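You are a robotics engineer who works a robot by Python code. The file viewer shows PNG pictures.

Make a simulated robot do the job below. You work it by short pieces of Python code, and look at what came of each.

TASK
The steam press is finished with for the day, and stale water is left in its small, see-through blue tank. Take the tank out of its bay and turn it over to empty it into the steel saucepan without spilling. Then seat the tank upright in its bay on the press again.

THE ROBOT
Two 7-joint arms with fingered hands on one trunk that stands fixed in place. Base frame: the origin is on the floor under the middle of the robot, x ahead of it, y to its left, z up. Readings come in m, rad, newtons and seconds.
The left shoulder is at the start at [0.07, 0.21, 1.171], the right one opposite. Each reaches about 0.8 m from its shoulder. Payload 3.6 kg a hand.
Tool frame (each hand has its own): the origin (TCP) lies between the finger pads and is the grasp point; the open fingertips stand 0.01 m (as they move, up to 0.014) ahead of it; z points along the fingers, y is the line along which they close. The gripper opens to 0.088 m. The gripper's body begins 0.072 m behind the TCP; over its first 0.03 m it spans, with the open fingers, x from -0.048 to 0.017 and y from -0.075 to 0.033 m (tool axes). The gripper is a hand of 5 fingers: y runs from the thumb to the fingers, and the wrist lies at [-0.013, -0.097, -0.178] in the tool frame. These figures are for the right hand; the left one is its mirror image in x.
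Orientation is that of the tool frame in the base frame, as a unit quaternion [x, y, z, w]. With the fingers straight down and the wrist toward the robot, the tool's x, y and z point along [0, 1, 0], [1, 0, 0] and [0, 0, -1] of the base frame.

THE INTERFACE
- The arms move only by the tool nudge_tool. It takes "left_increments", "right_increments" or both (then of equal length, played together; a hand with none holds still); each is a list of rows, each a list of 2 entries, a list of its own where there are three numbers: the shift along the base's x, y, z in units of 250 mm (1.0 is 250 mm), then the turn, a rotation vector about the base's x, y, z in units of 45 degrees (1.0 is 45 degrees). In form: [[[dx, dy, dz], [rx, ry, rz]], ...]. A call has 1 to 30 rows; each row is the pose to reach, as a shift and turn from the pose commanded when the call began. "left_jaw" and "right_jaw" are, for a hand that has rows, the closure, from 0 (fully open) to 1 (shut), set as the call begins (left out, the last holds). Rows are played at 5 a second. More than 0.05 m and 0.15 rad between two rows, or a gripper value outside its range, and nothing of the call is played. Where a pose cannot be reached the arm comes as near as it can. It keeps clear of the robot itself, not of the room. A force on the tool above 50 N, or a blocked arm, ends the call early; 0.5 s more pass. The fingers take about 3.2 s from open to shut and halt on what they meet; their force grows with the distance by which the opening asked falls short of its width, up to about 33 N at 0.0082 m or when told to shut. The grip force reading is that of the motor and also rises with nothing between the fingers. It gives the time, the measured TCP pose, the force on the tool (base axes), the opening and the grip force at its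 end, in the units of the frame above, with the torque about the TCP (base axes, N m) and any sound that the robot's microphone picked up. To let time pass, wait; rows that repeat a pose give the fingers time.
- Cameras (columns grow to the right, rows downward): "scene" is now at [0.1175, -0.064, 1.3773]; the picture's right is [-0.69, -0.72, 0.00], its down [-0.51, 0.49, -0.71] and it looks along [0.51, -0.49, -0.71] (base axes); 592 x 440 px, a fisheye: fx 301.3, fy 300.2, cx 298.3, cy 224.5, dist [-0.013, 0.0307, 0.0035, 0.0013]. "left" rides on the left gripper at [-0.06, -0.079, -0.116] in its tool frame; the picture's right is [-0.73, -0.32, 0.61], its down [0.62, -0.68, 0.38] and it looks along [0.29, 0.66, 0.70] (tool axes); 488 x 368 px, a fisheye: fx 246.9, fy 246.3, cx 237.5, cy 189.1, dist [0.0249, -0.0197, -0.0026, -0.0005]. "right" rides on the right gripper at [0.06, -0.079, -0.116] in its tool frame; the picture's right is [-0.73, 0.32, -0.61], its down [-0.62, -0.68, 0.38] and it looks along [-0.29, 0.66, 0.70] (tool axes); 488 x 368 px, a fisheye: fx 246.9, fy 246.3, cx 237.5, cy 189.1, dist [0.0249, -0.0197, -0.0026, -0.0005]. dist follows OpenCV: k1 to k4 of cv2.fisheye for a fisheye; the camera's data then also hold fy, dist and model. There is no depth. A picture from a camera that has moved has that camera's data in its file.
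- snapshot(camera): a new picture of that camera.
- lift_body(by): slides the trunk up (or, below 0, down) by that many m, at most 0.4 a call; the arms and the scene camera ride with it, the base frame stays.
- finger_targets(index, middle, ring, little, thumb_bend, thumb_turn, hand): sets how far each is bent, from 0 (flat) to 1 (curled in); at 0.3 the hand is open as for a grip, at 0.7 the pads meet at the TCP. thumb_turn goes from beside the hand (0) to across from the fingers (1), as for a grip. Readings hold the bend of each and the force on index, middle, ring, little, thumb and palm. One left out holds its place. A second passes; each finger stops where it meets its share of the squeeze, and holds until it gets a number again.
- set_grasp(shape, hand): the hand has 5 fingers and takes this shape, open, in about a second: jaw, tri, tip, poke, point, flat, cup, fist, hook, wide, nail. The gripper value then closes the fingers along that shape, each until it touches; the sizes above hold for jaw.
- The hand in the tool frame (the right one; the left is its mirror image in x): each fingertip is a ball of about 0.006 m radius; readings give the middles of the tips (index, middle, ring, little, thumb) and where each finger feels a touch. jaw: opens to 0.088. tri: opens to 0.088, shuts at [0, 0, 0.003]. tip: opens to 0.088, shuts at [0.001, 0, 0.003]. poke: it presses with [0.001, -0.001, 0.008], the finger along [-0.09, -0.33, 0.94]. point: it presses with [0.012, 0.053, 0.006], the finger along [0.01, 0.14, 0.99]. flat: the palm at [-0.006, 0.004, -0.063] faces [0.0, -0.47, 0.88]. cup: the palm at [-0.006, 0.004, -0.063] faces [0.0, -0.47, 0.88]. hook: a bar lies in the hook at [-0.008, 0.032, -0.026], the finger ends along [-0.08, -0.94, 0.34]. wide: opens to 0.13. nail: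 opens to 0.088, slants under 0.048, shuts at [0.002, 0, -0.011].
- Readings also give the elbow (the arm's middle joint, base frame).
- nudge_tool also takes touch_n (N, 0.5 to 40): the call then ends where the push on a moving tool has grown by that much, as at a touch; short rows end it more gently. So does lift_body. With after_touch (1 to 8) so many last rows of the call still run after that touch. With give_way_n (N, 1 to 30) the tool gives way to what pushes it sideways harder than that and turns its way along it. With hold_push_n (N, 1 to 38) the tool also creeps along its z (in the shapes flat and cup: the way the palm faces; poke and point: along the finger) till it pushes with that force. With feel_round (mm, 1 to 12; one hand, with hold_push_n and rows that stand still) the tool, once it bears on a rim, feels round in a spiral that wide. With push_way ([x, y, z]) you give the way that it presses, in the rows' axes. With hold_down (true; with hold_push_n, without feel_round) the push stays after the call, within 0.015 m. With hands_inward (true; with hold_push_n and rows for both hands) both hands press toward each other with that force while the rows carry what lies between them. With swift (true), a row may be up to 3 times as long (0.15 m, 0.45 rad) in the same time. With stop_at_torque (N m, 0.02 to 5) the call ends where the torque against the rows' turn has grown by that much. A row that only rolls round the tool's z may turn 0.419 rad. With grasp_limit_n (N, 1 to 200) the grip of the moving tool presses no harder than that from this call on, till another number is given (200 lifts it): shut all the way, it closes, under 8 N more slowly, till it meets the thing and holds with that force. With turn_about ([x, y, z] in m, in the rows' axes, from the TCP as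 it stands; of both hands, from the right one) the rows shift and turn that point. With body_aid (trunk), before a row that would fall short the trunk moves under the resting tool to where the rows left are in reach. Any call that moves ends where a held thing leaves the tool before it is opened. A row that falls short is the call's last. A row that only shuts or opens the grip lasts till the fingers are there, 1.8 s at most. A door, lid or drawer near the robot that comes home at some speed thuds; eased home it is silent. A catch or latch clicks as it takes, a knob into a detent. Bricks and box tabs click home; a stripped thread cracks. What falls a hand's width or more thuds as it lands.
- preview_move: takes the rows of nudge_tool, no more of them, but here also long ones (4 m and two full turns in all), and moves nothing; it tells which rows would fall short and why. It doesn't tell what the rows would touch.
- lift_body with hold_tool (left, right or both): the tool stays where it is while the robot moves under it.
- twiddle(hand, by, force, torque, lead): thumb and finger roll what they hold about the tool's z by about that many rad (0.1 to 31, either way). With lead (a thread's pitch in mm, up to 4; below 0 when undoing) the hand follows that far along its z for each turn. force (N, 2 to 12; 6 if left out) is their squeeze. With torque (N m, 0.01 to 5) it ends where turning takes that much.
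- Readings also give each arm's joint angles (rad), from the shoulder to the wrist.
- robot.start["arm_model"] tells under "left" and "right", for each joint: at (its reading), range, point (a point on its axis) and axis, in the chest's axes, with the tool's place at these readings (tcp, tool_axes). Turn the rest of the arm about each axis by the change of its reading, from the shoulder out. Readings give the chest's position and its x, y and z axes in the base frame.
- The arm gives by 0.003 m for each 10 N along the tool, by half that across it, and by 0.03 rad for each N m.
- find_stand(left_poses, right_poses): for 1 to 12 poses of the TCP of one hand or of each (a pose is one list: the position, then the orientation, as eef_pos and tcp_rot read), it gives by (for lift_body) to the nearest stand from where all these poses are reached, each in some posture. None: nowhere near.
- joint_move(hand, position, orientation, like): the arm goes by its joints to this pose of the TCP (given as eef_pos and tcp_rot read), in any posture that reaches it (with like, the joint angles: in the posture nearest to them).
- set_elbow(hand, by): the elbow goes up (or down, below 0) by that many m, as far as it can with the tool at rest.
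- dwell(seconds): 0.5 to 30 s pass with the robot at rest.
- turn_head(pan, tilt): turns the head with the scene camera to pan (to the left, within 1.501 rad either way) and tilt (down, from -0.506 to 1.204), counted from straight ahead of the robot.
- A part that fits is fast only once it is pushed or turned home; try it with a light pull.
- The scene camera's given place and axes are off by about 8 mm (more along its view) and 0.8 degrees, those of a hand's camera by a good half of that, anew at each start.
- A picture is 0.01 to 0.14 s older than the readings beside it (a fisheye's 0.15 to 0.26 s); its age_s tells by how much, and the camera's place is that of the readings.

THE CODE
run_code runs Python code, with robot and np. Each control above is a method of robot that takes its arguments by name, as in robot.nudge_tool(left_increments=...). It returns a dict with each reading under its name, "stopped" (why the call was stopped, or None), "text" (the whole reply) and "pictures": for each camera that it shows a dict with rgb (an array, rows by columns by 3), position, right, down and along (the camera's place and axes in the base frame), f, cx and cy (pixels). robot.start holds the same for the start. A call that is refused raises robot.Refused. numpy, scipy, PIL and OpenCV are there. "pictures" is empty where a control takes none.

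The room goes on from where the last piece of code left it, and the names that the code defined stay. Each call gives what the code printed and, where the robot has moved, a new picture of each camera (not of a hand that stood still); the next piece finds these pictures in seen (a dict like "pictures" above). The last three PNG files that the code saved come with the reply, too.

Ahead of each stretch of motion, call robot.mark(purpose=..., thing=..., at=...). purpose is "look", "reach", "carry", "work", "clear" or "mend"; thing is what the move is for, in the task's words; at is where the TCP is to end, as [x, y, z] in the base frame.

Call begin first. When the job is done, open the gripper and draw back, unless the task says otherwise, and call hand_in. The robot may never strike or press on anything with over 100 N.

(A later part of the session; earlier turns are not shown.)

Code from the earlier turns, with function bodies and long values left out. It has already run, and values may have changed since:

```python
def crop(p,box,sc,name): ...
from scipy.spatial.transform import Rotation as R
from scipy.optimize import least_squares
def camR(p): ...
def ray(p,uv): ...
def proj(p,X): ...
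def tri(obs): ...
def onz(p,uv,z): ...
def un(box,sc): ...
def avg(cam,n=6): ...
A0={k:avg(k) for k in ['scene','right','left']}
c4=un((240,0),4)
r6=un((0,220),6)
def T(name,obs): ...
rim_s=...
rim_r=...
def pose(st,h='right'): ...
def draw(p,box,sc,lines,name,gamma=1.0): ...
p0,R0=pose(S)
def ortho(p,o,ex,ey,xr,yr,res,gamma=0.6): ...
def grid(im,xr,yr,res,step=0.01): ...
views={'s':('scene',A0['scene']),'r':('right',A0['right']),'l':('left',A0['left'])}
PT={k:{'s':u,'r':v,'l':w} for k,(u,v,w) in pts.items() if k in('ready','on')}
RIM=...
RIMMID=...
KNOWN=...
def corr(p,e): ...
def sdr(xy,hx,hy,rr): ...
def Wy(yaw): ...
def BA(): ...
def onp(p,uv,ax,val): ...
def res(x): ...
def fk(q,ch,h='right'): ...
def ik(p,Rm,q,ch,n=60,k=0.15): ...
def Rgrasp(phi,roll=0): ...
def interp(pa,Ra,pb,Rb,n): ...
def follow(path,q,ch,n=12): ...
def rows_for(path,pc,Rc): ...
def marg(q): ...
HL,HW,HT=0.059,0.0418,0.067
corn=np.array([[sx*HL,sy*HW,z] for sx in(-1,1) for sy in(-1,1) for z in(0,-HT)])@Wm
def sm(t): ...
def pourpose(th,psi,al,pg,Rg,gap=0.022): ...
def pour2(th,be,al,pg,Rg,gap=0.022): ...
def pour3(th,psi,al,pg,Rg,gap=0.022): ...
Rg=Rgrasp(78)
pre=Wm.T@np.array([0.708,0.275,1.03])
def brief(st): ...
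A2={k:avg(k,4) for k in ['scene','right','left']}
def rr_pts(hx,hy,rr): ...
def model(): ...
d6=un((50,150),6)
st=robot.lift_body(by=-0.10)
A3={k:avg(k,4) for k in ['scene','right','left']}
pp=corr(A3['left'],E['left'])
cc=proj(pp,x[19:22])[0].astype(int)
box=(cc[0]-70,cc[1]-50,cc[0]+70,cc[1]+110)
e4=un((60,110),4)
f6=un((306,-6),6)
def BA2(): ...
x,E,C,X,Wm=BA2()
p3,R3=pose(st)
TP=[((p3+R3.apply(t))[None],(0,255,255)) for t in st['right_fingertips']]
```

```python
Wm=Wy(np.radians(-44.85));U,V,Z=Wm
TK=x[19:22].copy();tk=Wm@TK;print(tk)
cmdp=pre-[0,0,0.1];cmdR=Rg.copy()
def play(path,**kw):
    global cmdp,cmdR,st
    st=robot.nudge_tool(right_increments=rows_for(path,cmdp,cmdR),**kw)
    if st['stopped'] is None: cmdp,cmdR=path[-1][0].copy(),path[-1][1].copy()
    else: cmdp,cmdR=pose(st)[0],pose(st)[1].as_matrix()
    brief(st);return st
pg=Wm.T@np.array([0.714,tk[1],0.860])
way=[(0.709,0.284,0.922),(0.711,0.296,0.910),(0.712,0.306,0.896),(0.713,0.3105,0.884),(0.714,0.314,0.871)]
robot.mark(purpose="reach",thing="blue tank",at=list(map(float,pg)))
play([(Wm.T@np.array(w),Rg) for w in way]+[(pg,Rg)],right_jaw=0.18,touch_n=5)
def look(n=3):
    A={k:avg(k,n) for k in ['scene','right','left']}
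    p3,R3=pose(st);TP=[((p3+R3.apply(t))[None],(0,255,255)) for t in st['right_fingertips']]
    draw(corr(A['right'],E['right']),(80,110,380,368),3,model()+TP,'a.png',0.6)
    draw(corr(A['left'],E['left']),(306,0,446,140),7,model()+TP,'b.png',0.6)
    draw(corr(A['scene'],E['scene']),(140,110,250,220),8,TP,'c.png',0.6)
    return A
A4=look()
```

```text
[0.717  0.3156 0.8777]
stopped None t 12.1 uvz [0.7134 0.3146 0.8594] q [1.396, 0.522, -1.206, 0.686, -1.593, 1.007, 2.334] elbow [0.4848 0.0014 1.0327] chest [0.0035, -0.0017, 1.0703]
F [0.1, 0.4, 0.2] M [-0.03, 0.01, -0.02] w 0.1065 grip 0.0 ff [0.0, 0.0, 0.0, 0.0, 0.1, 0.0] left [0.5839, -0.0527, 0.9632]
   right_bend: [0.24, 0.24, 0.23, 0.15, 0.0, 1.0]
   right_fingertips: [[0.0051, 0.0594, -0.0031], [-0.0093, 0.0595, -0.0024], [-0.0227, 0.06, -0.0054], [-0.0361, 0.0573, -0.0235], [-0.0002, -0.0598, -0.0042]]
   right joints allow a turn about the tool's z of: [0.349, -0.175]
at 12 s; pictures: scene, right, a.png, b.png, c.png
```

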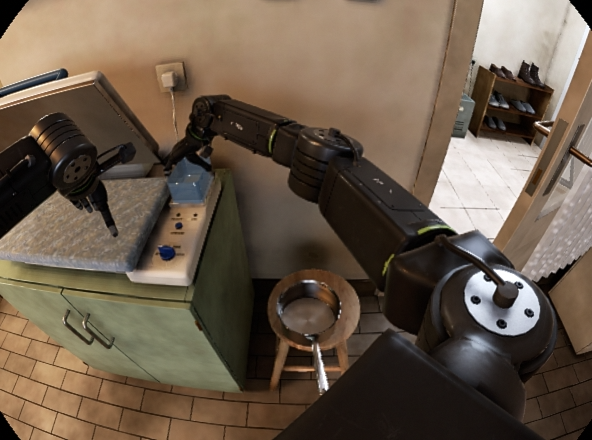

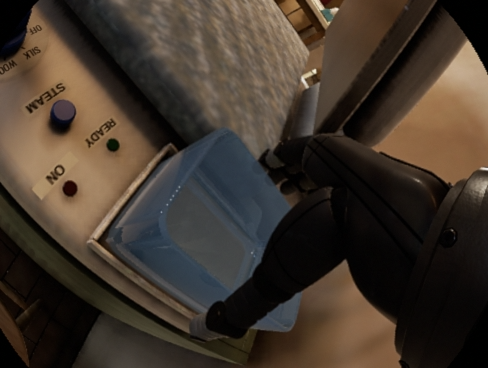

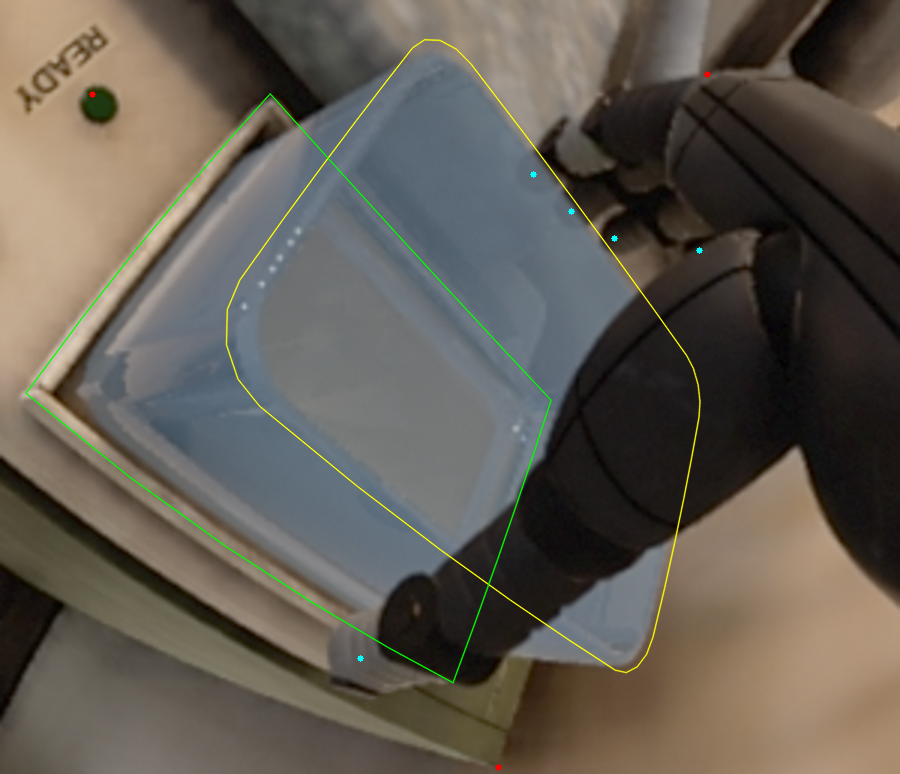

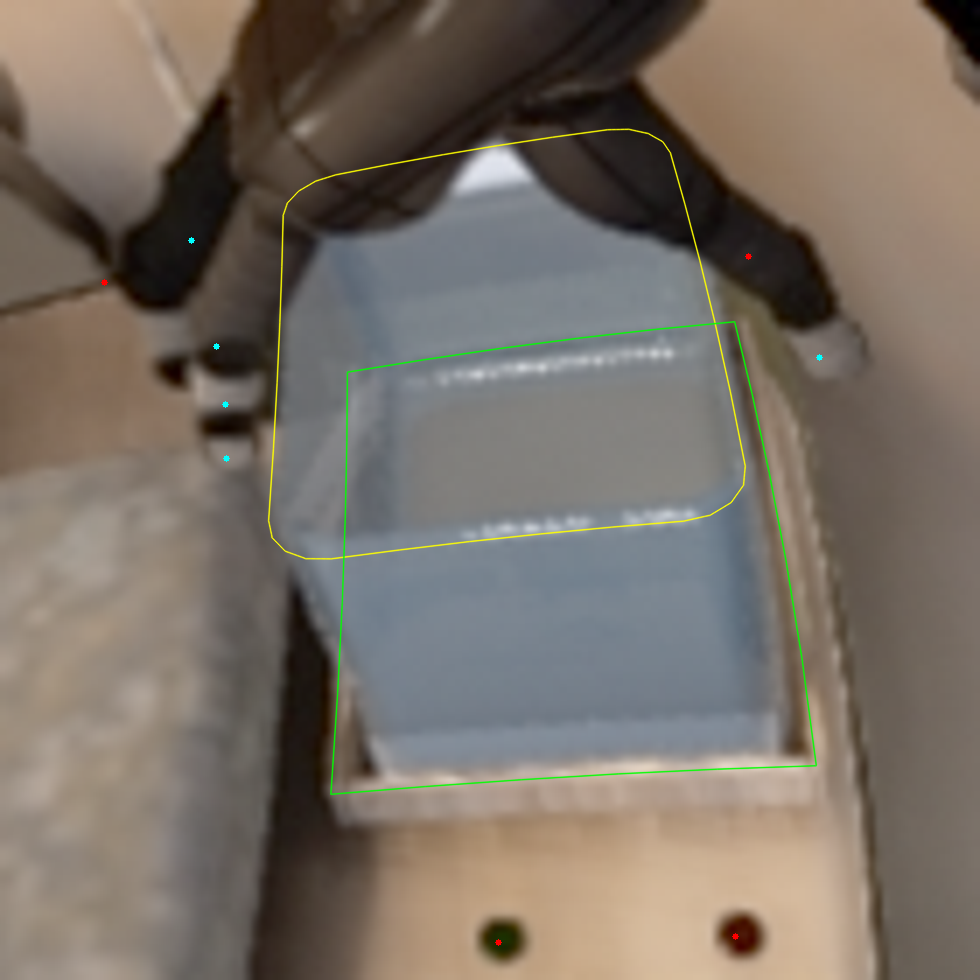

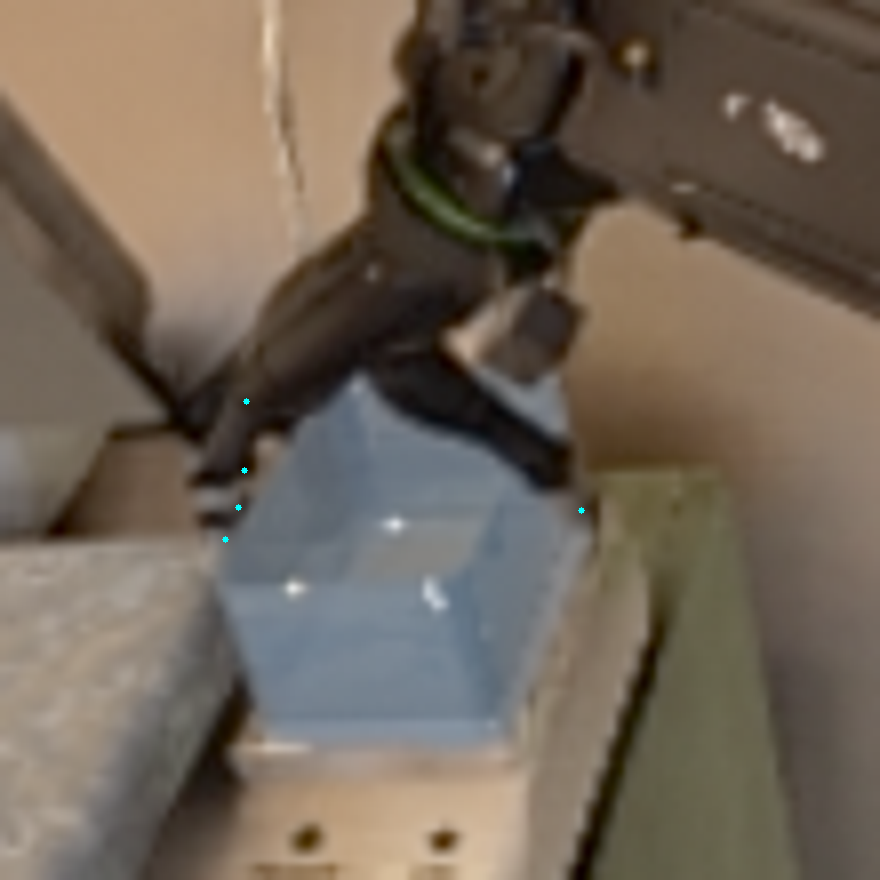

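```python
pg=pg-V*0.0015
play([(pg,Rg)]*5,right_jaw=1.0,grasp_limit_n=20)
A5=look()
```

```text
stopped None t 13.7 uvz [0.7134 0.3148 0.8592] q [1.396, 0.527, -1.204, 0.693, -1.593, 1.011, 2.335] elbow [0.4846 0.0043 1.0333] chest [0.003, -0.0017, 1.0703]
F [-0.3, 0.2, 2.0] M [0.11, 0.01, 0.05] w 0.084 grip 20.1 ff [14.8, 8.0, 4.1, 0.0, 26.4, 0.1] left [0.5837, -0.0527, 0.9633]
   right_mean force: [-0.09, 0.02, 0.76]
   right_bend: [0.3, 0.31, 0.31, 0.37, 0.35, 0.97]
   right_fingertips: [[0.0052, 0.0512, 0.0001], [-0.0095, 0.0491, 0.003], [-0.023, 0.0488, -0.0003], [-0.0356, 0.0432, -0.0126], [0.0008, -0.0465, 0.0022]]
   right_touch: [[0.0055, 0.0465, -0.0162], [-0.0098, 0.0447, 0.0034], [-0.023, 0.0448, 0.0003], -, [0.0008, -0.0389, -0.0144]]
   right joints allow a turn about the tool's z of: [0.349, -0.175]
at 14 s; pictures: scene, right, a.png, b.png, c.png
```

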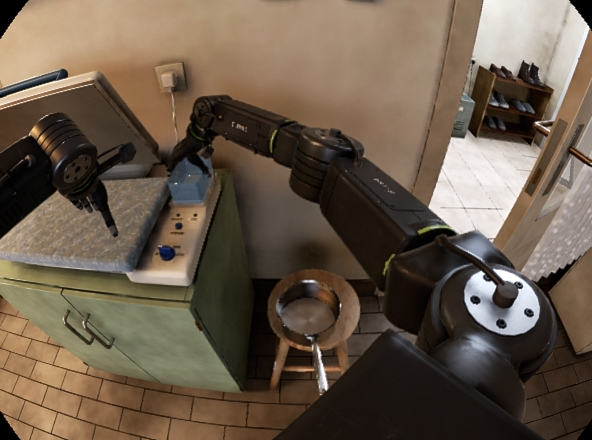

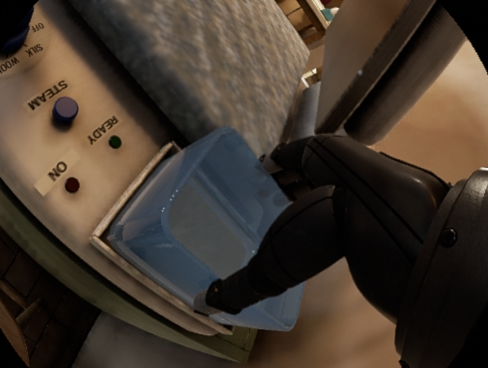

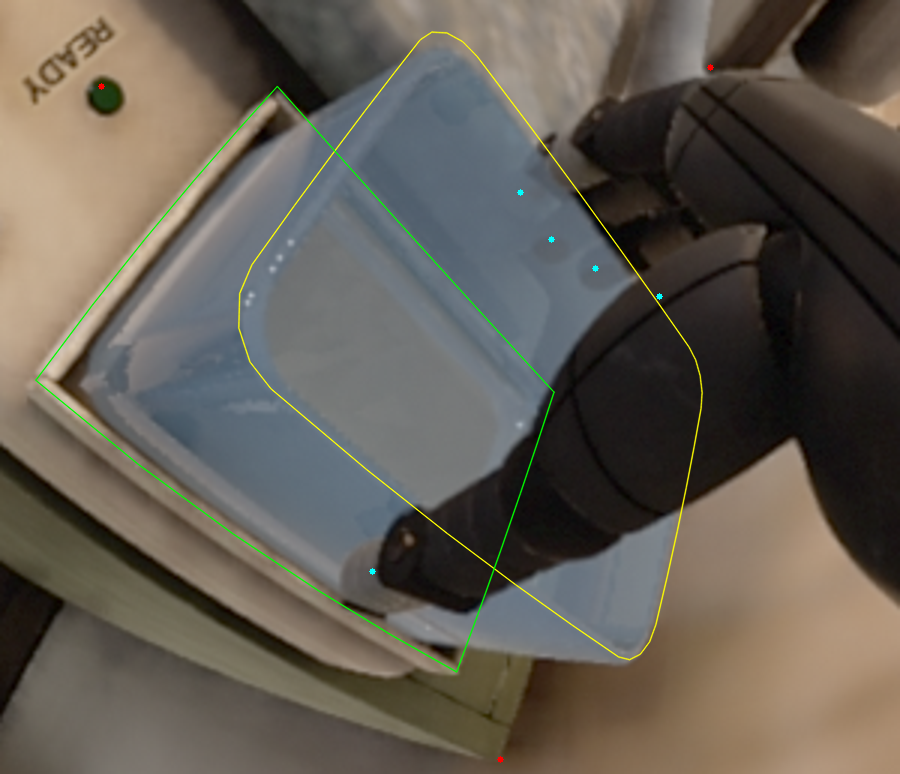

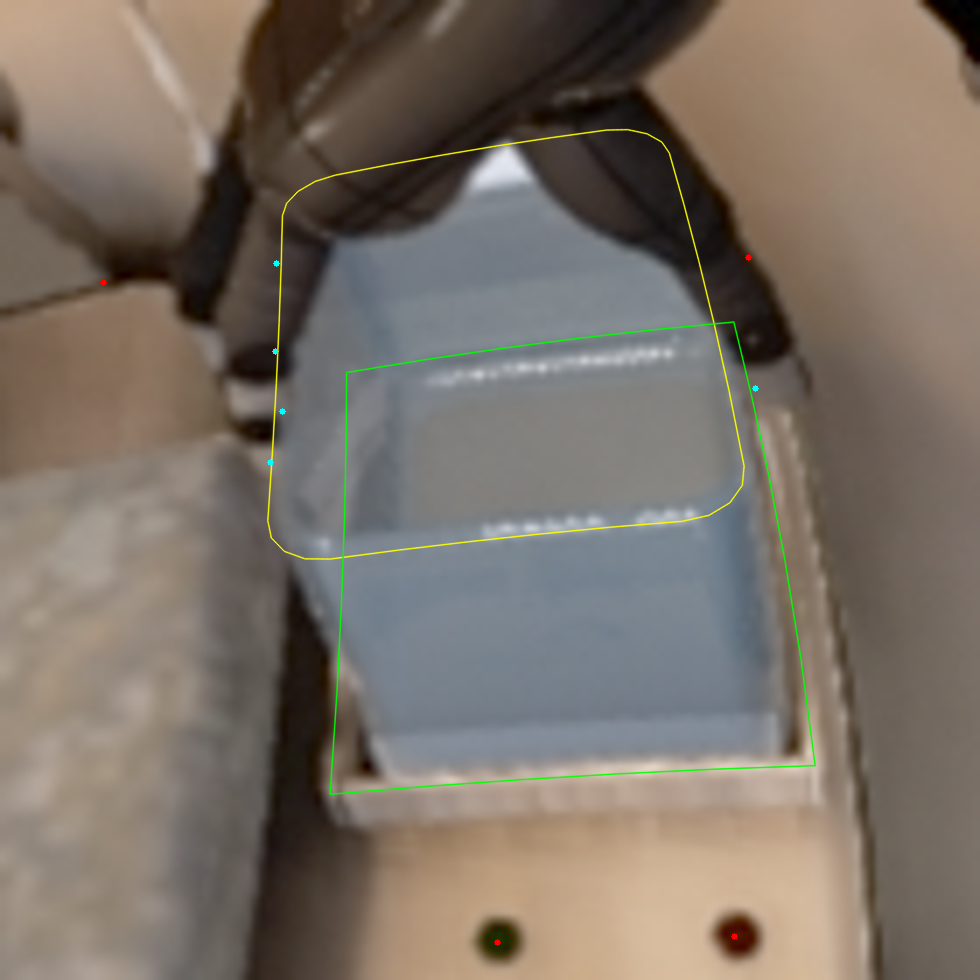

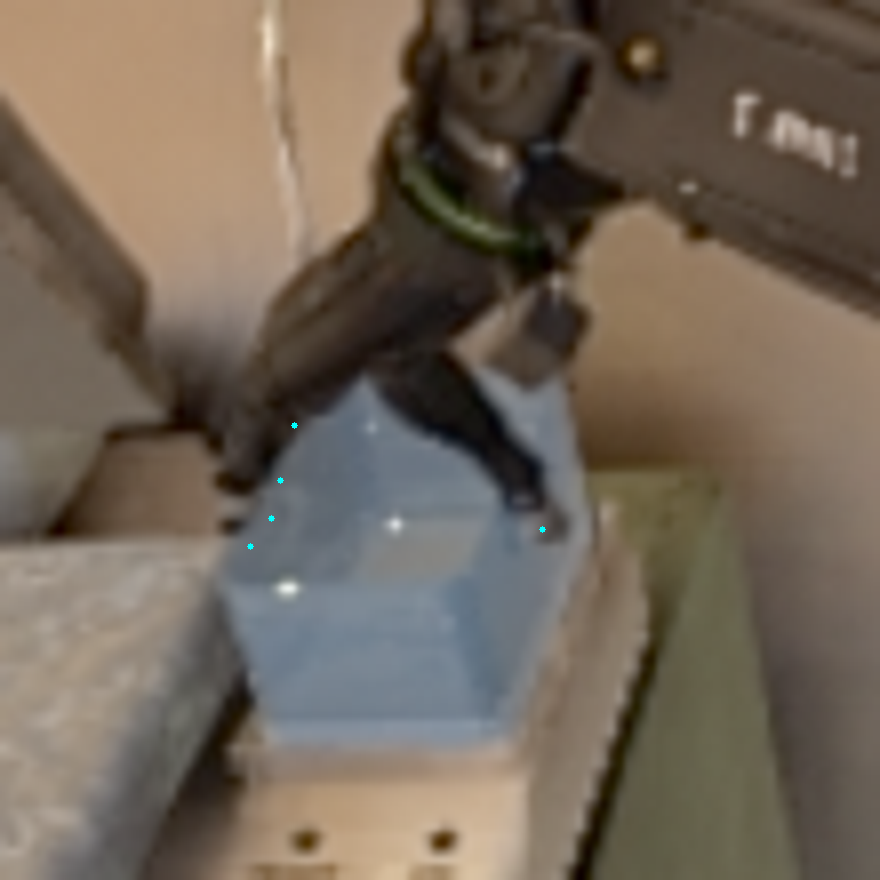

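```python
st_g=st;PG=pg.copy()
way=[(0,0.005),(-0.0005,0.011),(-0.0015,0.017),(-0.004,0.025),(-0.009,0.035)]
path=[(PG+V*dv+Z*dz,Rg) for dv,dz in way]
robot.mark(purpose="carry",thing="blue tank",at=list(map(float,path[-1][0])))
play(path,touch_n=8)
A6=look()
```

```text
stopped None t 15.7 uvz [0.7143 0.3049 0.8931] q [1.443, 0.579, -1.208, 0.775, -1.602, 1.066, 2.389] elbow [ 0.4918 -0.0098  1.0469] chest [0.0037, -0.0019, 1.0703]
F [0.4, 0.7, -1.4] M [0.0, 0.0, 0.01] w 0.0895 grip 20.0 ff [15.4, 7.4, 3.7, 0.0, 23.9, 0.0] left [0.584, -0.0528, 0.9631]
   right_bend: [0.27, 0.31, 0.31, 0.37, 0.33, 0.97]
   right_fingertips: [[0.0067, 0.0539, 0.0012], [-0.0089, 0.0495, 0.0036], [-0.023, 0.0488, -0.0003], [-0.0354, 0.0433, -0.0145], [-0.0005, -0.0482, 0.0021]]
   right_touch: [[0.0069, 0.0463, -0.0152], [-0.0083, 0.0448, 0.003], [-0.0231, 0.0458, -0.0003], -, [0.0005, -0.0387, -0.0144]]
   right joints allow a turn about the tool's z of: [0.349, -0.175]
at 16 s; pictures: scene, right, a.png, b.png, c.png
```

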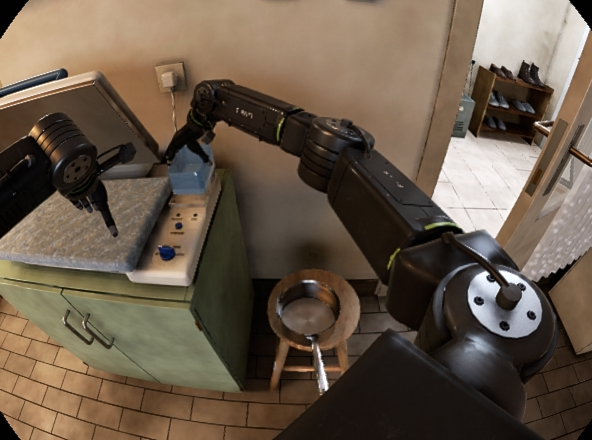

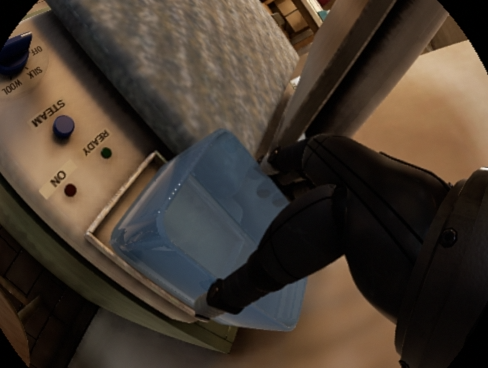

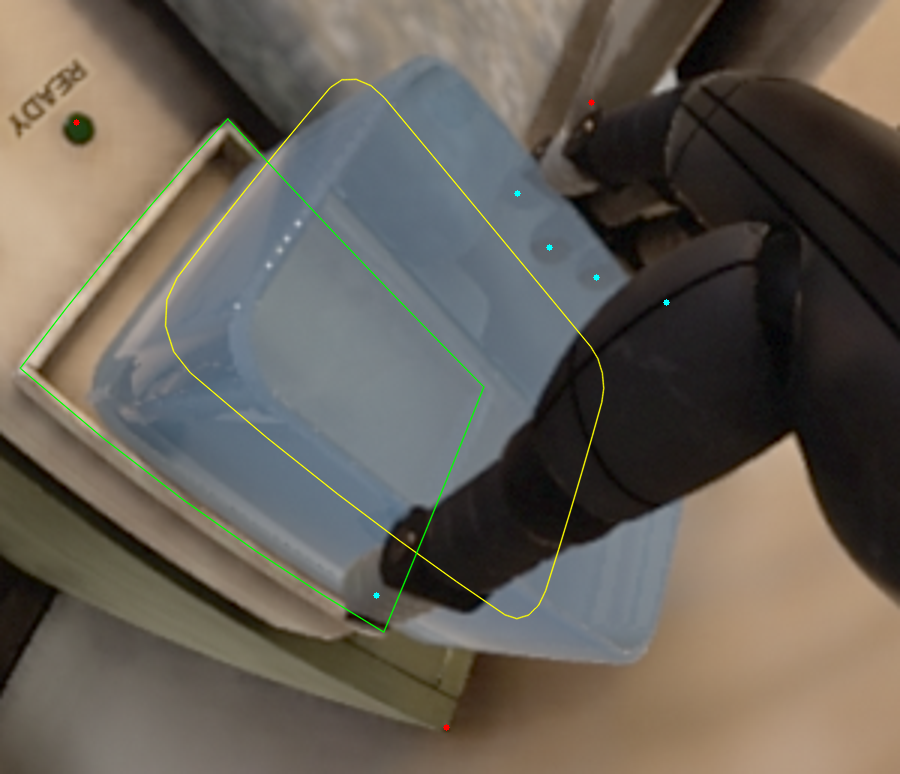

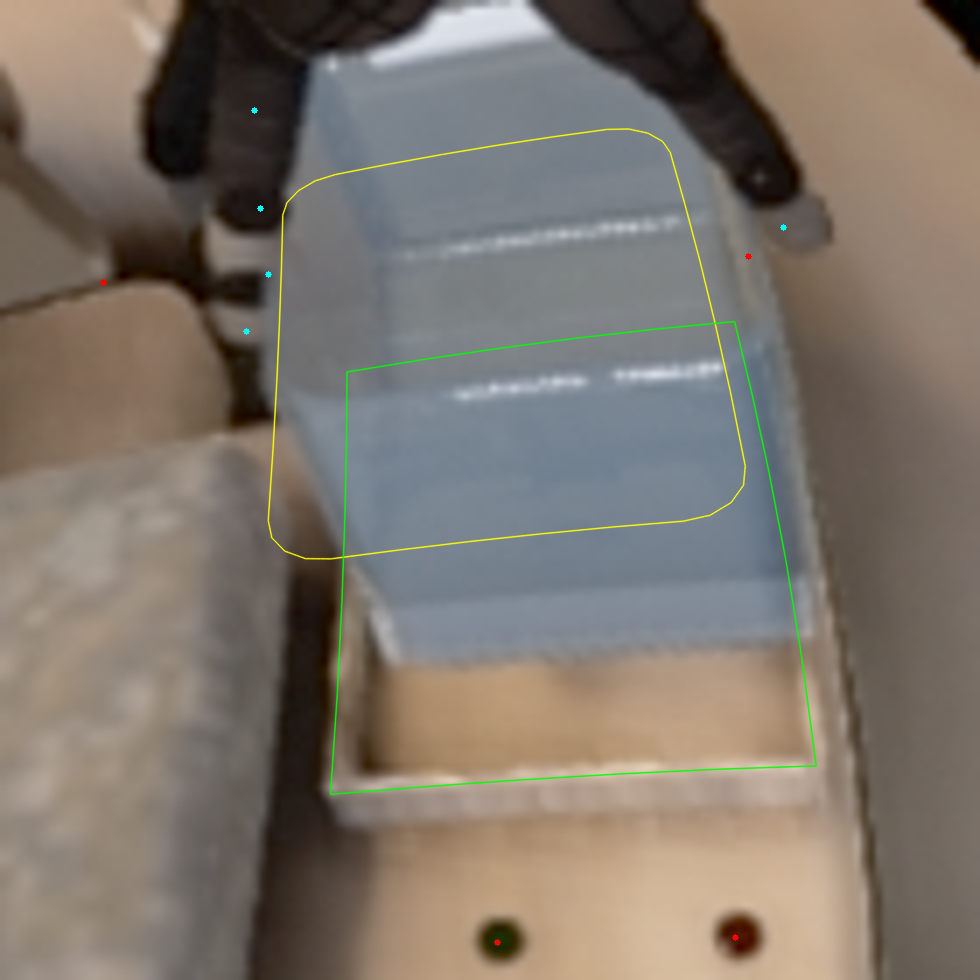

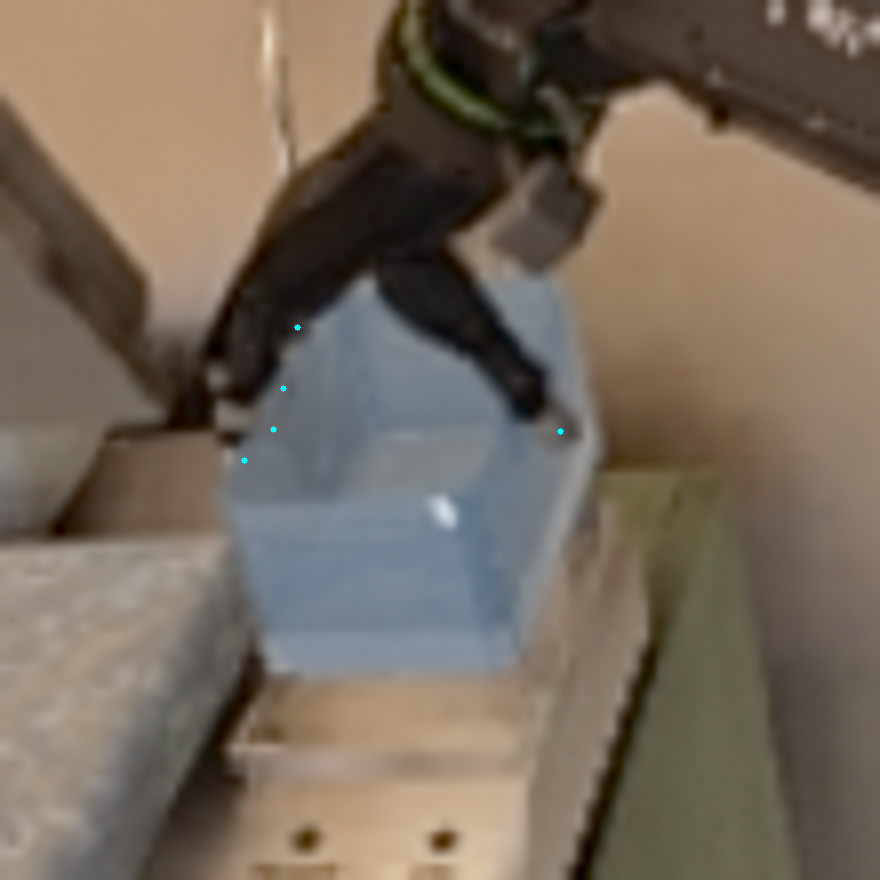

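```python
def res(xx):
    return [np.linalg.norm(onz(p,q,xx[2])[:2]-xx[:2])-xx[3] for p,uu in((C['s'],rim_s),(C['r'],rim_r)) for q in uu]+[np.linalg.norm(onz(C['l'],c4(*q),xx[2])[:2]-xx[:2])-xx[3] for q in[(950,1075),(957,1115),(975,1160),(958,1010),(980,970)]]
f=least_squares(res,[.35,-.35,.5,.1]);PAN=f.x;print('pan',PAN,Wm@PAN[:3],np.std(f.fun))
def circ(P): t=np.linspace(0,2*np.pi,60);return np.c_[P[0]+P[3]*np.cos(t),P[1]+P[3]*np.sin(t),P[2]+0*t]
draw(corr(A6['scene'],E['scene']),(255,255,375,400),7,[(circ(PAN),(0,255,0))],'a.png',0.7)
pg=PG
def carry(ps0,n=20):
    p1,R1,_=pour3(0,ps0,35,PG,Rg,gap=0.035)
    a0=Wm@cmdp;a3=Wm@p1;a1=np.array([0.705,0.13,0.915]);a2=np.array([a3[0]+0.02,a3[1]+0.01,0.83])
    ts=np.linspace(0,1,400)[:,None];B=(1-ts)**3*a0+3*(1-ts)**2*ts*a1+3*(1-ts)*ts**2*a2+ts**3*a3
    sl=np.r_[0,np.cumsum(np.linalg.norm(np.diff(B,axis=0),axis=1))];sl/=sl[-1]
    out=[]
    for t in np.linspace(0,1,n+1)[1:]:
        s_=sm(t);p=np.array([np.interp(s_,sl,B[:,i]) for i in range(3)])
        out.append((Wm.T@p,R.from_rotvec(Z*np.radians(ps0)*sm((s_-0.15)/0.85)).as_matrix()@Rg))
    return out
qn=np.array(st['right_joint angles']);ch=np.array(st['chest position'])
for ps0,ps1 in((20,45),(30,55),(45,45),(45,60)):
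    cp=carry(ps0)
    pr=[pour3(th,ps0+(ps1-ps0)*min(1,th/90),35,PG,Rg)[:2] for th in range(10,161,10)]
    print(ps0,ps1,robot.preview_move(right_increments=rows_for(cp[1::2]+pr,cmdp,cmdR))['text'].split('\n')[0])
    q=qn.copy()
    for i,(p,Rm) in enumerate(cp+pr):
        q,e=ik(p,Rm,q,ch,12,k=0.0)
        if i>=19 and (i-19)%2==0: print('   ',(i-19)*10,q.round(2),round(e,3),(Wm@fk(q,ch)[2][3]).round(2),(Wm@fk(q,ch)[2][5]).round(2))
```

```text
pan [ 0.3955 -0.3699  0.5475  0.0863] [0.5413 0.0167 0.5475] 0.0020612561776268963
20 45 every row is in reach
    0 [ 0.63  1.29 -1.27  1.36 -0.81  0.61  1.34] 0.0 [ 0.45 -0.25  0.99] [ 0.63 -0.1   0.81]
    20 [ 0.75  1.37 -1.46  1.61 -1.4   0.28  1.69] 0.0 [ 0.45 -0.26  1.01] [ 0.58 -0.08  0.82]
    40 [ 0.41  1.38 -1.17  1.81 -2.86  0.3   2.81] 0.004 [ 0.44 -0.28  1.  ] [ 0.52 -0.07  0.81]
    60 [-0.44  0.83 -0.05  1.87 -2.86  0.4   1.9 ] 0.01 [ 0.31 -0.3   0.87] [ 0.47 -0.07  0.77]
    80 [-0.49  0.49  0.07  1.77 -2.86  0.07  1.28] 0.0 [ 0.23 -0.27  0.82] [ 0.43 -0.09  0.71]
    100 [-0.47  0.4   0.02  1.55 -2.86 -0.42  0.97] 0.0 [ 0.21 -0.26  0.81] [ 0.4  -0.1   0.65]
    120 [-0.47  0.37  0.01  1.49 -2.86 -0.76  0.75] 0.0 [ 0.2  -0.25  0.8 ] [ 0.38 -0.1   0.63]
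    140 [-0.43  0.42 -0.02  1.46 -2.86 -1.04  0.56] 0.0 [ 0.22 -0.25  0.8 ] [ 0.4  -0.1   0.63]
    160 [-0.33  0.5  -0.09  1.36 -2.86 -1.32  0.38] 0.0 [ 0.26 -0.24  0.81] [ 0.44 -0.09  0.63]
30 55 every row is in reach
    0 [ 0.66  1.22 -1.22  1.26 -0.86  0.79  1.23] 0.0 [ 0.46 -0.23  0.97] [ 0.64 -0.08  0.81]
    20 [ 0.66  1.32 -1.31  1.54 -1.17  0.42  1.31] 0.0 [ 0.45 -0.26  0.99] [ 0.59 -0.07  0.82]
    40 [ 0.5   1.38 -1.24  1.75 -2.37  0.17  2.2 ] 0.0 [ 0.44 -0.27  1.  ] [ 0.54 -0.07  0.81]
    60 [-0.39  1.05 -0.23  1.83 -2.86  0.22  2.  ] 0.001 [ 0.36 -0.31  0.91] [ 0.48 -0.08  0.77]
    80 [-0.5   0.73 -0.07  1.72 -2.86 -0.08  1.43] 0.0 [ 0.28 -0.3   0.85] [ 0.45 -0.1   0.71]
    100 [-0.46  0.59 -0.11  1.49 -2.86 -0.53  1.09] 0.0 [ 0.25 -0.28  0.83] [ 0.42 -0.12  0.65]
    120 [-0.46  0.54 -0.09  1.44 -2.86 -0.86  0.86] 0.0 [ 0.24 -0.27  0.82] [ 0.41 -0.13  0.63]
    140 [-0.42  0.56 -0.11  1.4  -2.86 -1.14  0.68] 0.0 [ 0.25 -0.27  0.82] [ 0.42 -0.12  0.63]
    160 [-0.29  0.61 -0.18  1.29 -2.86 -1.41  0.5 ] 0.001 [ 0.29 -0.25  0.82] [ 0.46 -0.11  0.63]
45 45 every row is in reach
    0 [ 0.72  1.1  -1.19  1.12 -0.95  1.03  1.07] 0.0 [ 0.46 -0.2   0.95] [ 0.67 -0.05  0.81]
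    20 [ 0.61  1.27 -1.2   1.48 -1.1   0.57  1.09] 0.0 [ 0.45 -0.25  0.98] [ 0.61 -0.06  0.82]
    40 [ 0.57  1.38 -1.31  1.73 -2.01  0.15  1.81] 0.0 [ 0.44 -0.27  1.  ] [ 0.54 -0.07  0.81]
    60 [-0.4   1.02 -0.2   1.83 -2.86  0.25  1.99] 0.002 [ 0.35 -0.31  0.91] [ 0.48 -0.08  0.77]
    80 [-0.5   0.56  0.03  1.76 -2.86  0.03  1.33] 0.0 [ 0.24 -0.28  0.83] [ 0.43 -0.09  0.71]
    100 [-0.47  0.4   0.02  1.55 -2.86 -0.42  0.97] 0.0 [ 0.21 -0.26  0.81] [ 0.4  -0.1   0.65]
    120 [-0.47  0.37  0.01  1.49 -2.86 -0.76  0.75] 0.0 [ 0.2  -0.25  0.8 ] [ 0.38 -0.1   0.63]
    140 [-0.43  0.42 -0.02  1.46 -2.86 -1.04  0.56] 0.0 [ 0.22 -0.25  0.8 ] [ 0.4  -0.1   0.63]
    160 [-0.33  0.5  -0.09  1.36 -2.86 -1.32  0.38] 0.0 [ 0.26 -0.24  0.81] [ 0.44 -0.09  0.63]
45 60 right hand would fall short: row 26 (row 26: joint 5, 6 at its end (1 is at the shoulder); short by 0.006 m and 0.07 rad; the last pose is in reach with the trunk moved by -0.05 m; with body_aid the robot looks for a place from which the rows are in reach)
    0 [ 0.72  1.1  -1.19  1.12 -0.95  1.03  1.07] 0.0 [ 0.46 -0.2   0.95] [ 0.67 -0.05  0.81]
    20 [ 0.62  1.26 -1.19  1.45 -1.09  0.62  1.03] 0.0 [ 0.45 -0.24  0.98] [ 0.61 -0.06  0.82]
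    40 [ 0.55  1.36 -1.27  1.69 -1.37  0.19  1.08] 0.0 [ 0.45 -0.27  1.  ] [ 0.55 -0.07  0.81]
    60 [ 0.62  1.37 -1.56  1.78 -1.25 -0.29  0.7 ] 0.0 [ 0.44 -0.27  1.  ] [ 0.5  -0.09  0.77]
    80 [ 0.48  1.27 -1.6   1.68 -1.53 -0.72  0.66] 0.0 [ 0.44 -0.26  0.96] [ 0.46 -0.11  0.71]
    100 [ 0.36  1.1  -1.62  1.46 -1.7  -1.12  0.57] 0.0 [ 0.42 -0.24  0.92] [ 0.43 -0.13  0.65]
    120 [ 0.29  1.06 -1.58  1.4  -1.82 -1.41  0.4 ] 0.001 [ 0.41 -0.24  0.9 ] [ 0.42 -0.14  0.63]
    140 [ 0.01  1.01 -1.1   1.36 -2.15 -1.41  0.32] 0.032 [ 0.38 -0.26  0.89] [ 0.44 -0.13  0.63]
    160 [-0.18  0.8  -0.52  1.25 -2.63 -1.41  0.4 ] 0.049 [ 0.34 -0.26  0.85] [ 0.47 -0.12  0.63]
at 16 s; pictures: scene, a.png
```

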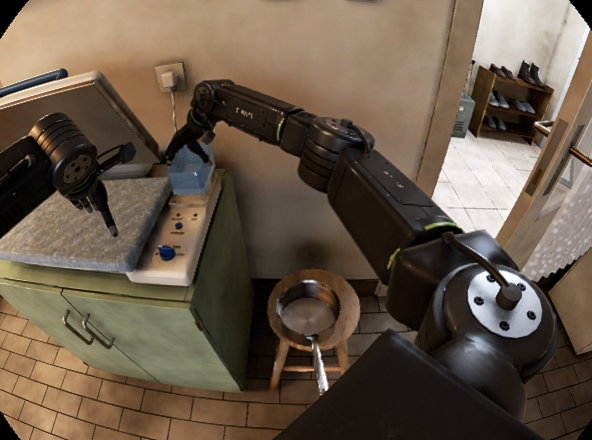

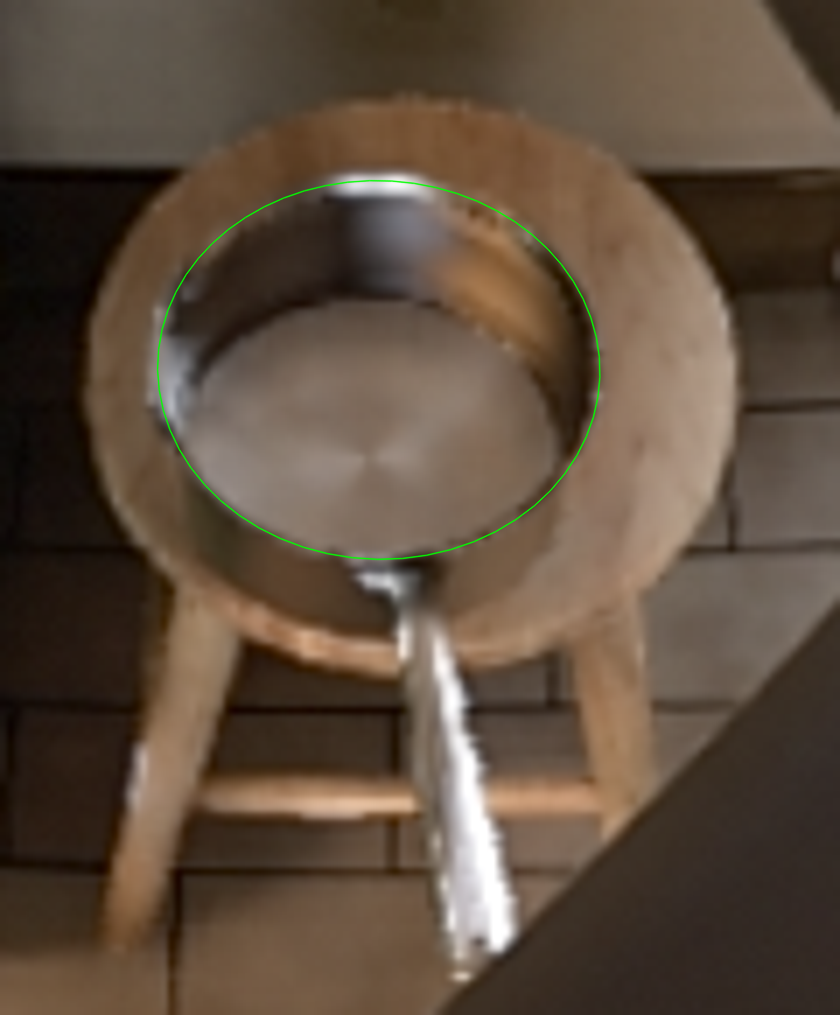

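```python
print('handle end',Wm@tri([(C['r'],r6(40,535)),(corr(A6['scene'],E['scene']),un((255,255),7)(487,968))])[0])
def carry2(n=22,ps=47,th1=15):
    p1,R1,_=pour3(th1,ps,35,PG,Rg,gap=0.035)
    a0=Wm@cmdp;a3=Wm@p1;a1=np.array([0.705,0.12,0.915]);a2=np.array([a3[0]+0.02,a3[1]+0.01,0.84])
    ts=np.linspace(0,1,400)[:,None];B=(1-ts)**3*a0+3*(1-ts)**2*ts*a1+3*(1-ts)*ts**2*a2+ts**3*a3
    sl=np.r_[0,np.cumsum(np.linalg.norm(np.diff(B,axis=0),axis=1))];sl/=sl[-1]
    out=[]
    for t in np.linspace(0,1,n+1)[1:]:
        s_=sm(t);p=np.array([np.interp(s_,sl,B[:,i]) for i in range(3)])
        out.append((Wm.T@p,pour3(th1*sm((t-0.65)/0.35),ps*sm((s_-0.15)/0.85),35,PG,Rg)[1]))
    return out
cp=carry2()
cT=(TK+corn-PG)@Rg
for p,Rm in cp[::2]:
    cc=(p+cT@Rm.T)@Wm.T;print(Wm@p,'tank vmax %.3f zmin %.3f'%(cc[:,1].max(),cc[:,2].min()))
ok=all((((p+cT@Rm.T)@Wm.T)[:,1].max()<0.235) or (p+cT@Rm.T)[:,2].min()>0.838 for p,Rm in cp)
pv=robot.preview_move(right_increments=rows_for(cp,cmdp,cmdR))['text'].split('\n')[0];print(ok,pv)
if ok and pv.startswith('every'):
    robot.mark(purpose="carry",thing="blue tank",at=list(map(float,cp[-1][0])))
    play(cp)
    A7={k:avg(k,3) for k in ['scene','right','left']}
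    def tankline(st):
        p,Rr=pose(st);return [(p+Rr.apply((TK+rr_pts(x[22],x[23],x[24])@Wm-Z*h-PG)@Rg),(255,255,0)) for h in(0,HT)]
    draw(corr(A7['right'],E['right']),(0,0,488,368),2,[(circ(PAN),(0,255,0))]+tankline(st),'a.png',0.6)
```

```text
handle end [ 0.2953 -0.017   0.5565]
[0.7139 0.3025 0.8953] tank vmax 0.346 zmin 0.846
[0.7126 0.2828 0.897 ] tank vmax 0.326 zmin 0.848
[0.7089 0.2474 0.8981] tank vmax 0.291 zmin 0.849
[0.701  0.2007 0.8945] tank vmax 0.246 zmin 0.845
[0.6869 0.1492 0.8796] tank vmax 0.200 zmin 0.830
[0.6678 0.1032 0.8478] tank vmax 0.163 zmin 0.799
[0.6486 0.0713 0.8017] tank vmax 0.139 zmin 0.752
[0.634  0.0533 0.7513] tank vmax 0.126 zmin 0.702
[0.6245 0.0444 0.7056] tank vmax 0.119 zmin 0.651
[0.6192 0.0406 0.6706] tank vmax 0.117 zmin 0.610
[0.6169 0.0393 0.651 ] tank vmax 0.117 zmin 0.586
True every row is in reach
stopped None t 20.6 uvz [0.6168 0.0379 0.6474] q [0.635, 1.257, -1.162, 1.435, -1.077, 0.723, 1.089] elbow [ 0.4556 -0.2426  0.9798] chest [0.0039, -0.0017, 1.0704]
F [0.3, 0.5, -2.2] M [-0.05, 0.02, -0.01] w 0.0903 grip 19.6 ff [12.6, 7.9, 3.7, 0.0, 21.1, 0.1] left [0.584, -0.0528, 0.9631]
   right_bend: [0.29, 0.31, 0.31, 0.37, 0.33, 0.98]
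   right_fingertips: [[0.0043, 0.0515, 0.0013], [-0.0091, 0.0488, 0.0044], [-0.023, 0.0488, -0.0003], [-0.0354, 0.0433, -0.0145], [-0.0005, -0.0482, 0.0021]]
   right_touch: [[0.0057, 0.0453, -0.0151], [-0.0089, 0.0446, 0.004], [-0.0231, 0.0453, -0.0012], -, [0.0008, -0.0394, -0.013]]
   right joints allow a turn about the tool's z of: [3.665, -3.316]
at 21 s; pictures: scene, right, a.png
```

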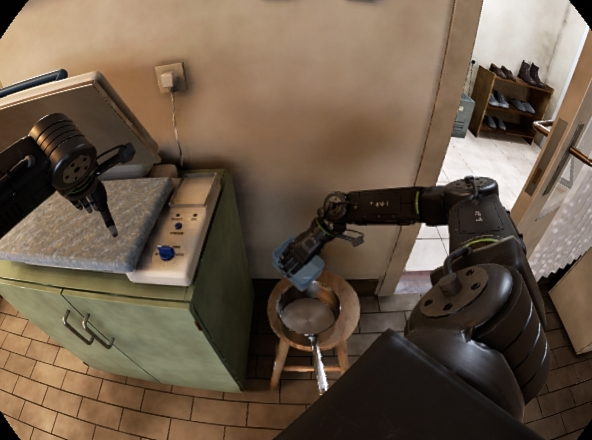

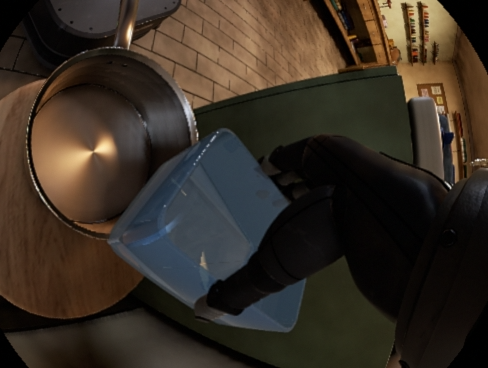

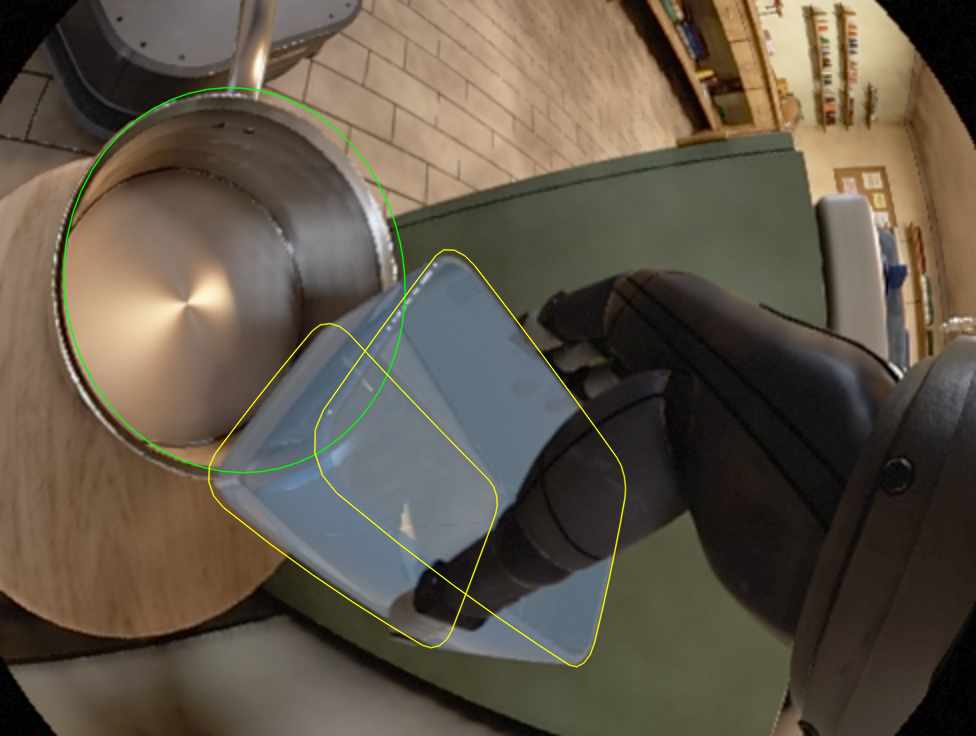

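```python
g2=un((0,0),2);c7r=corr(A7['right'],E['right'])
rim7=[g2(*q) for q in[(210,95),(160,109),(110,146),(72,204),(57,280),(62,345),(95,410),(150,458),(290,106),(345,152),(380,210),(393,265)]]
def res(xx):
    return [w*(np.linalg.norm(onz(p,q,xx[2])[:2]-xx[:2])-xx[3]) for p,uu,w in((C['s'],rim_s,1),(C['r'],rim_r,1),(c7r,rim7,3)) for q in uu]
f=least_squares(res,PAN);PAN=f.x;print('pan',Wm@PAN[:3],PAN[3],np.std(f.fun))
from scipy.interpolate import PchipInterpolator as PC
qn=np.array(st['right_joint angles']);ch=np.array(st['chest position'])
def PP(th,kn):
    return pour3(th,float(PC([15,45,90,160],[47,*kn])(th)),35,PG,Rg,gap=0.035-0.015*sm((th-15)/30))
out=[]
for k1 in(47,50,53,56,59):
  for k2 in(44,50,56,62):
    for k3 in(40,48):
        q=qn.copy();Q=[q];ee=0
        for th in np.arange(20,156,5):
            q,e=ik(*PP(th,(k1,k2,k3))[:2],q,ch,6,k=0.0);Q.append(q);ee=max(ee,e)
        Q=np.array(Q);out.append((np.abs(np.diff(Q[:18],axis=0)).max(),(k1,k2,k3),ee,Q))
out.sort(key=lambda o:o[0])
for o in out[:10]:
    pr=[PP(th,o[1])[:2] for th in np.arange(20,161,5)]
    print(round(o[0],2),o[1],round(o[2],3),o[3][15].round(2),o[3][-1].round(2),robot.preview_move(right_increments=rows_for(pr,cmdp,cmdR))['text'].split('\n')[0][:130])
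```

```text
pan [0.5439 0.016  0.5408] 0.08786656249044959 0.0021980529541007856
0.12 (56, 50, 40) 0.023 [-0.01  1.08 -1.06  1.58 -1.58 -0.82  0.46] [-0.17  0.8  -0.68  1.35 -2.27 -1.41  0.03] every row is in reach
0.12 (56, 50, 48) 0.03 [ 0.03  1.09 -1.1   1.58 -1.56 -0.84  0.46] [-0.16  0.83 -0.69  1.31 -2.35 -1.41  0.16] every row is in reach
0.14 (56, 44, 40) 0.024 [ 0.14  1.09 -1.26  1.61 -1.37 -0.95  0.35] [-0.16  0.8  -0.69  1.36 -2.26 -1.41  0.01] every row is in reach
0.14 (56, 44, 48) 0.032 [ 0.16  1.09 -1.29  1.61 -1.36 -0.96  0.36] [-0.15  0.83 -0.7   1.32 -2.34 -1.41  0.14] every row is in reach
0.17 (53, 62, 40) 0.03 [ 0.34  1.16 -1.53  1.5  -1.74 -0.9   0.71] [-0.16  0.81 -0.7   1.34 -2.29 -1.41  0.06] every row is in reach
0.17 (53, 62, 48) 0.034 [ 0.34  1.16 -1.53  1.5  -1.74 -0.9   0.71] [-0.15  0.84 -0.69  1.3  -2.37 -1.41  0.2 ] every row is in reach
0.18 (56, 56, 40) 0.016 [-0.13  1.06 -0.86  1.54 -1.85 -0.7   0.63] [-0.19  0.79 -0.64  1.35 -2.32 -1.41  0.06] every row is in reach
0.18 (56, 56, 48) 0.023 [-0.13  1.06 -0.86  1.54 -1.85 -0.7   0.63] [-0.18  0.81 -0.63  1.31 -2.4  -1.41  0.2 ] every row is in reach
0.2 (59, 44, 48) 0.01 [-0.33  0.87 -0.52  1.61 -1.68 -0.6   0.33] [-0.21  0.77 -0.56  1.32 -2.44 -1.41  0.2 ] every row is in reach
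0.2 (59, 44, 40) 0.0 [-0.37  0.83 -0.44  1.61 -1.74 -0.55  0.34] [-0.25  0.71 -0.48  1.36 -2.42 -1.39  0.1 ] every row is in reach
at 21 s; pictures: scene
```

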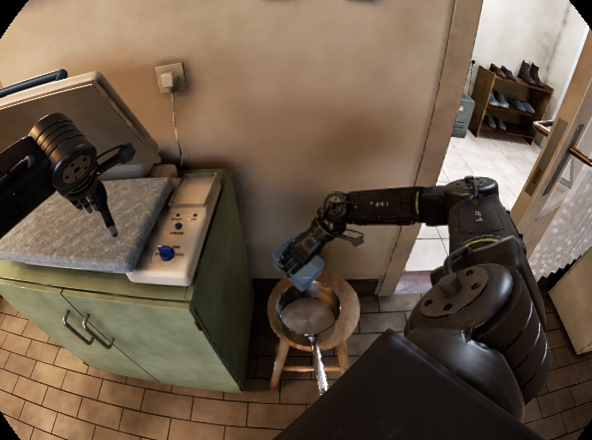

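```python
PAN[2]=0.545
KN=(57,48,42)
ths=np.r_[[17,21,26,31,36,40],np.linspace(43,106,24)]
pr=[PP(th,KN)[:2] for th in ths]
robot.mark(purpose="work",thing="blue tank, emptied into the steel saucepan",at=list(map(float,pr[-1][0])))
play(pr)
A8={k:avg(k,3) for k in ['scene','right']}
draw(corr(A8['right'],E['right']),(0,0,488,368),2,[(circ(PAN),(0,255,0))]+tankline(st),'a.png',0.6)
draw(corr(A8['scene'],E['scene']),(245,235,405,400),6,[],'b.png',0.6)
pr2=[PP(th,KN)[:2] for th in np.linspace(110,160,11)]
print(robot.preview_move(right_increments=rows_for(pr2,cmdp,cmdR))['text'].split('\n')[0])
```

```text
stopped None t 27.7 uvz [0.5551 0.0239 0.6439] q [-0.096, 0.939, -0.969, 1.473, -1.738, -1.051, 0.332] elbow [ 0.3602 -0.2675  0.8697] chest [0.0033, -0.0018, 1.0725]
F [-0.4, 0.0, -1.4] M [0.01, 0.04, 0.02] w 0.0903 grip 20.5 ff [11.0, 8.1, 3.8, 0.1, 21.5, 0.0] left [0.5839, -0.0527, 0.9631]
   right_bend: [0.29, 0.31, 0.31, 0.37, 0.34, 0.97]
   right_fingertips: [[0.005, 0.0524, -0.0008], [-0.0087, 0.0479, 0.0043], [-0.0232, 0.0493, 0.0007], [-0.0354, 0.0433, -0.0145], [0.0002, -0.0474, 0.0019]]
   right_touch: [[0.0058, 0.0448, -0.0156], [-0.0094, 0.0448, 0.004], [-0.0222, 0.0453, -0.001], -, [0.0014, -0.0395, -0.014]]
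   right joints allow a turn about the tool's z of: [0.698, -2.443]
every row is in reach
at 28 s; pictures: scene, right, a.png, b.png
```

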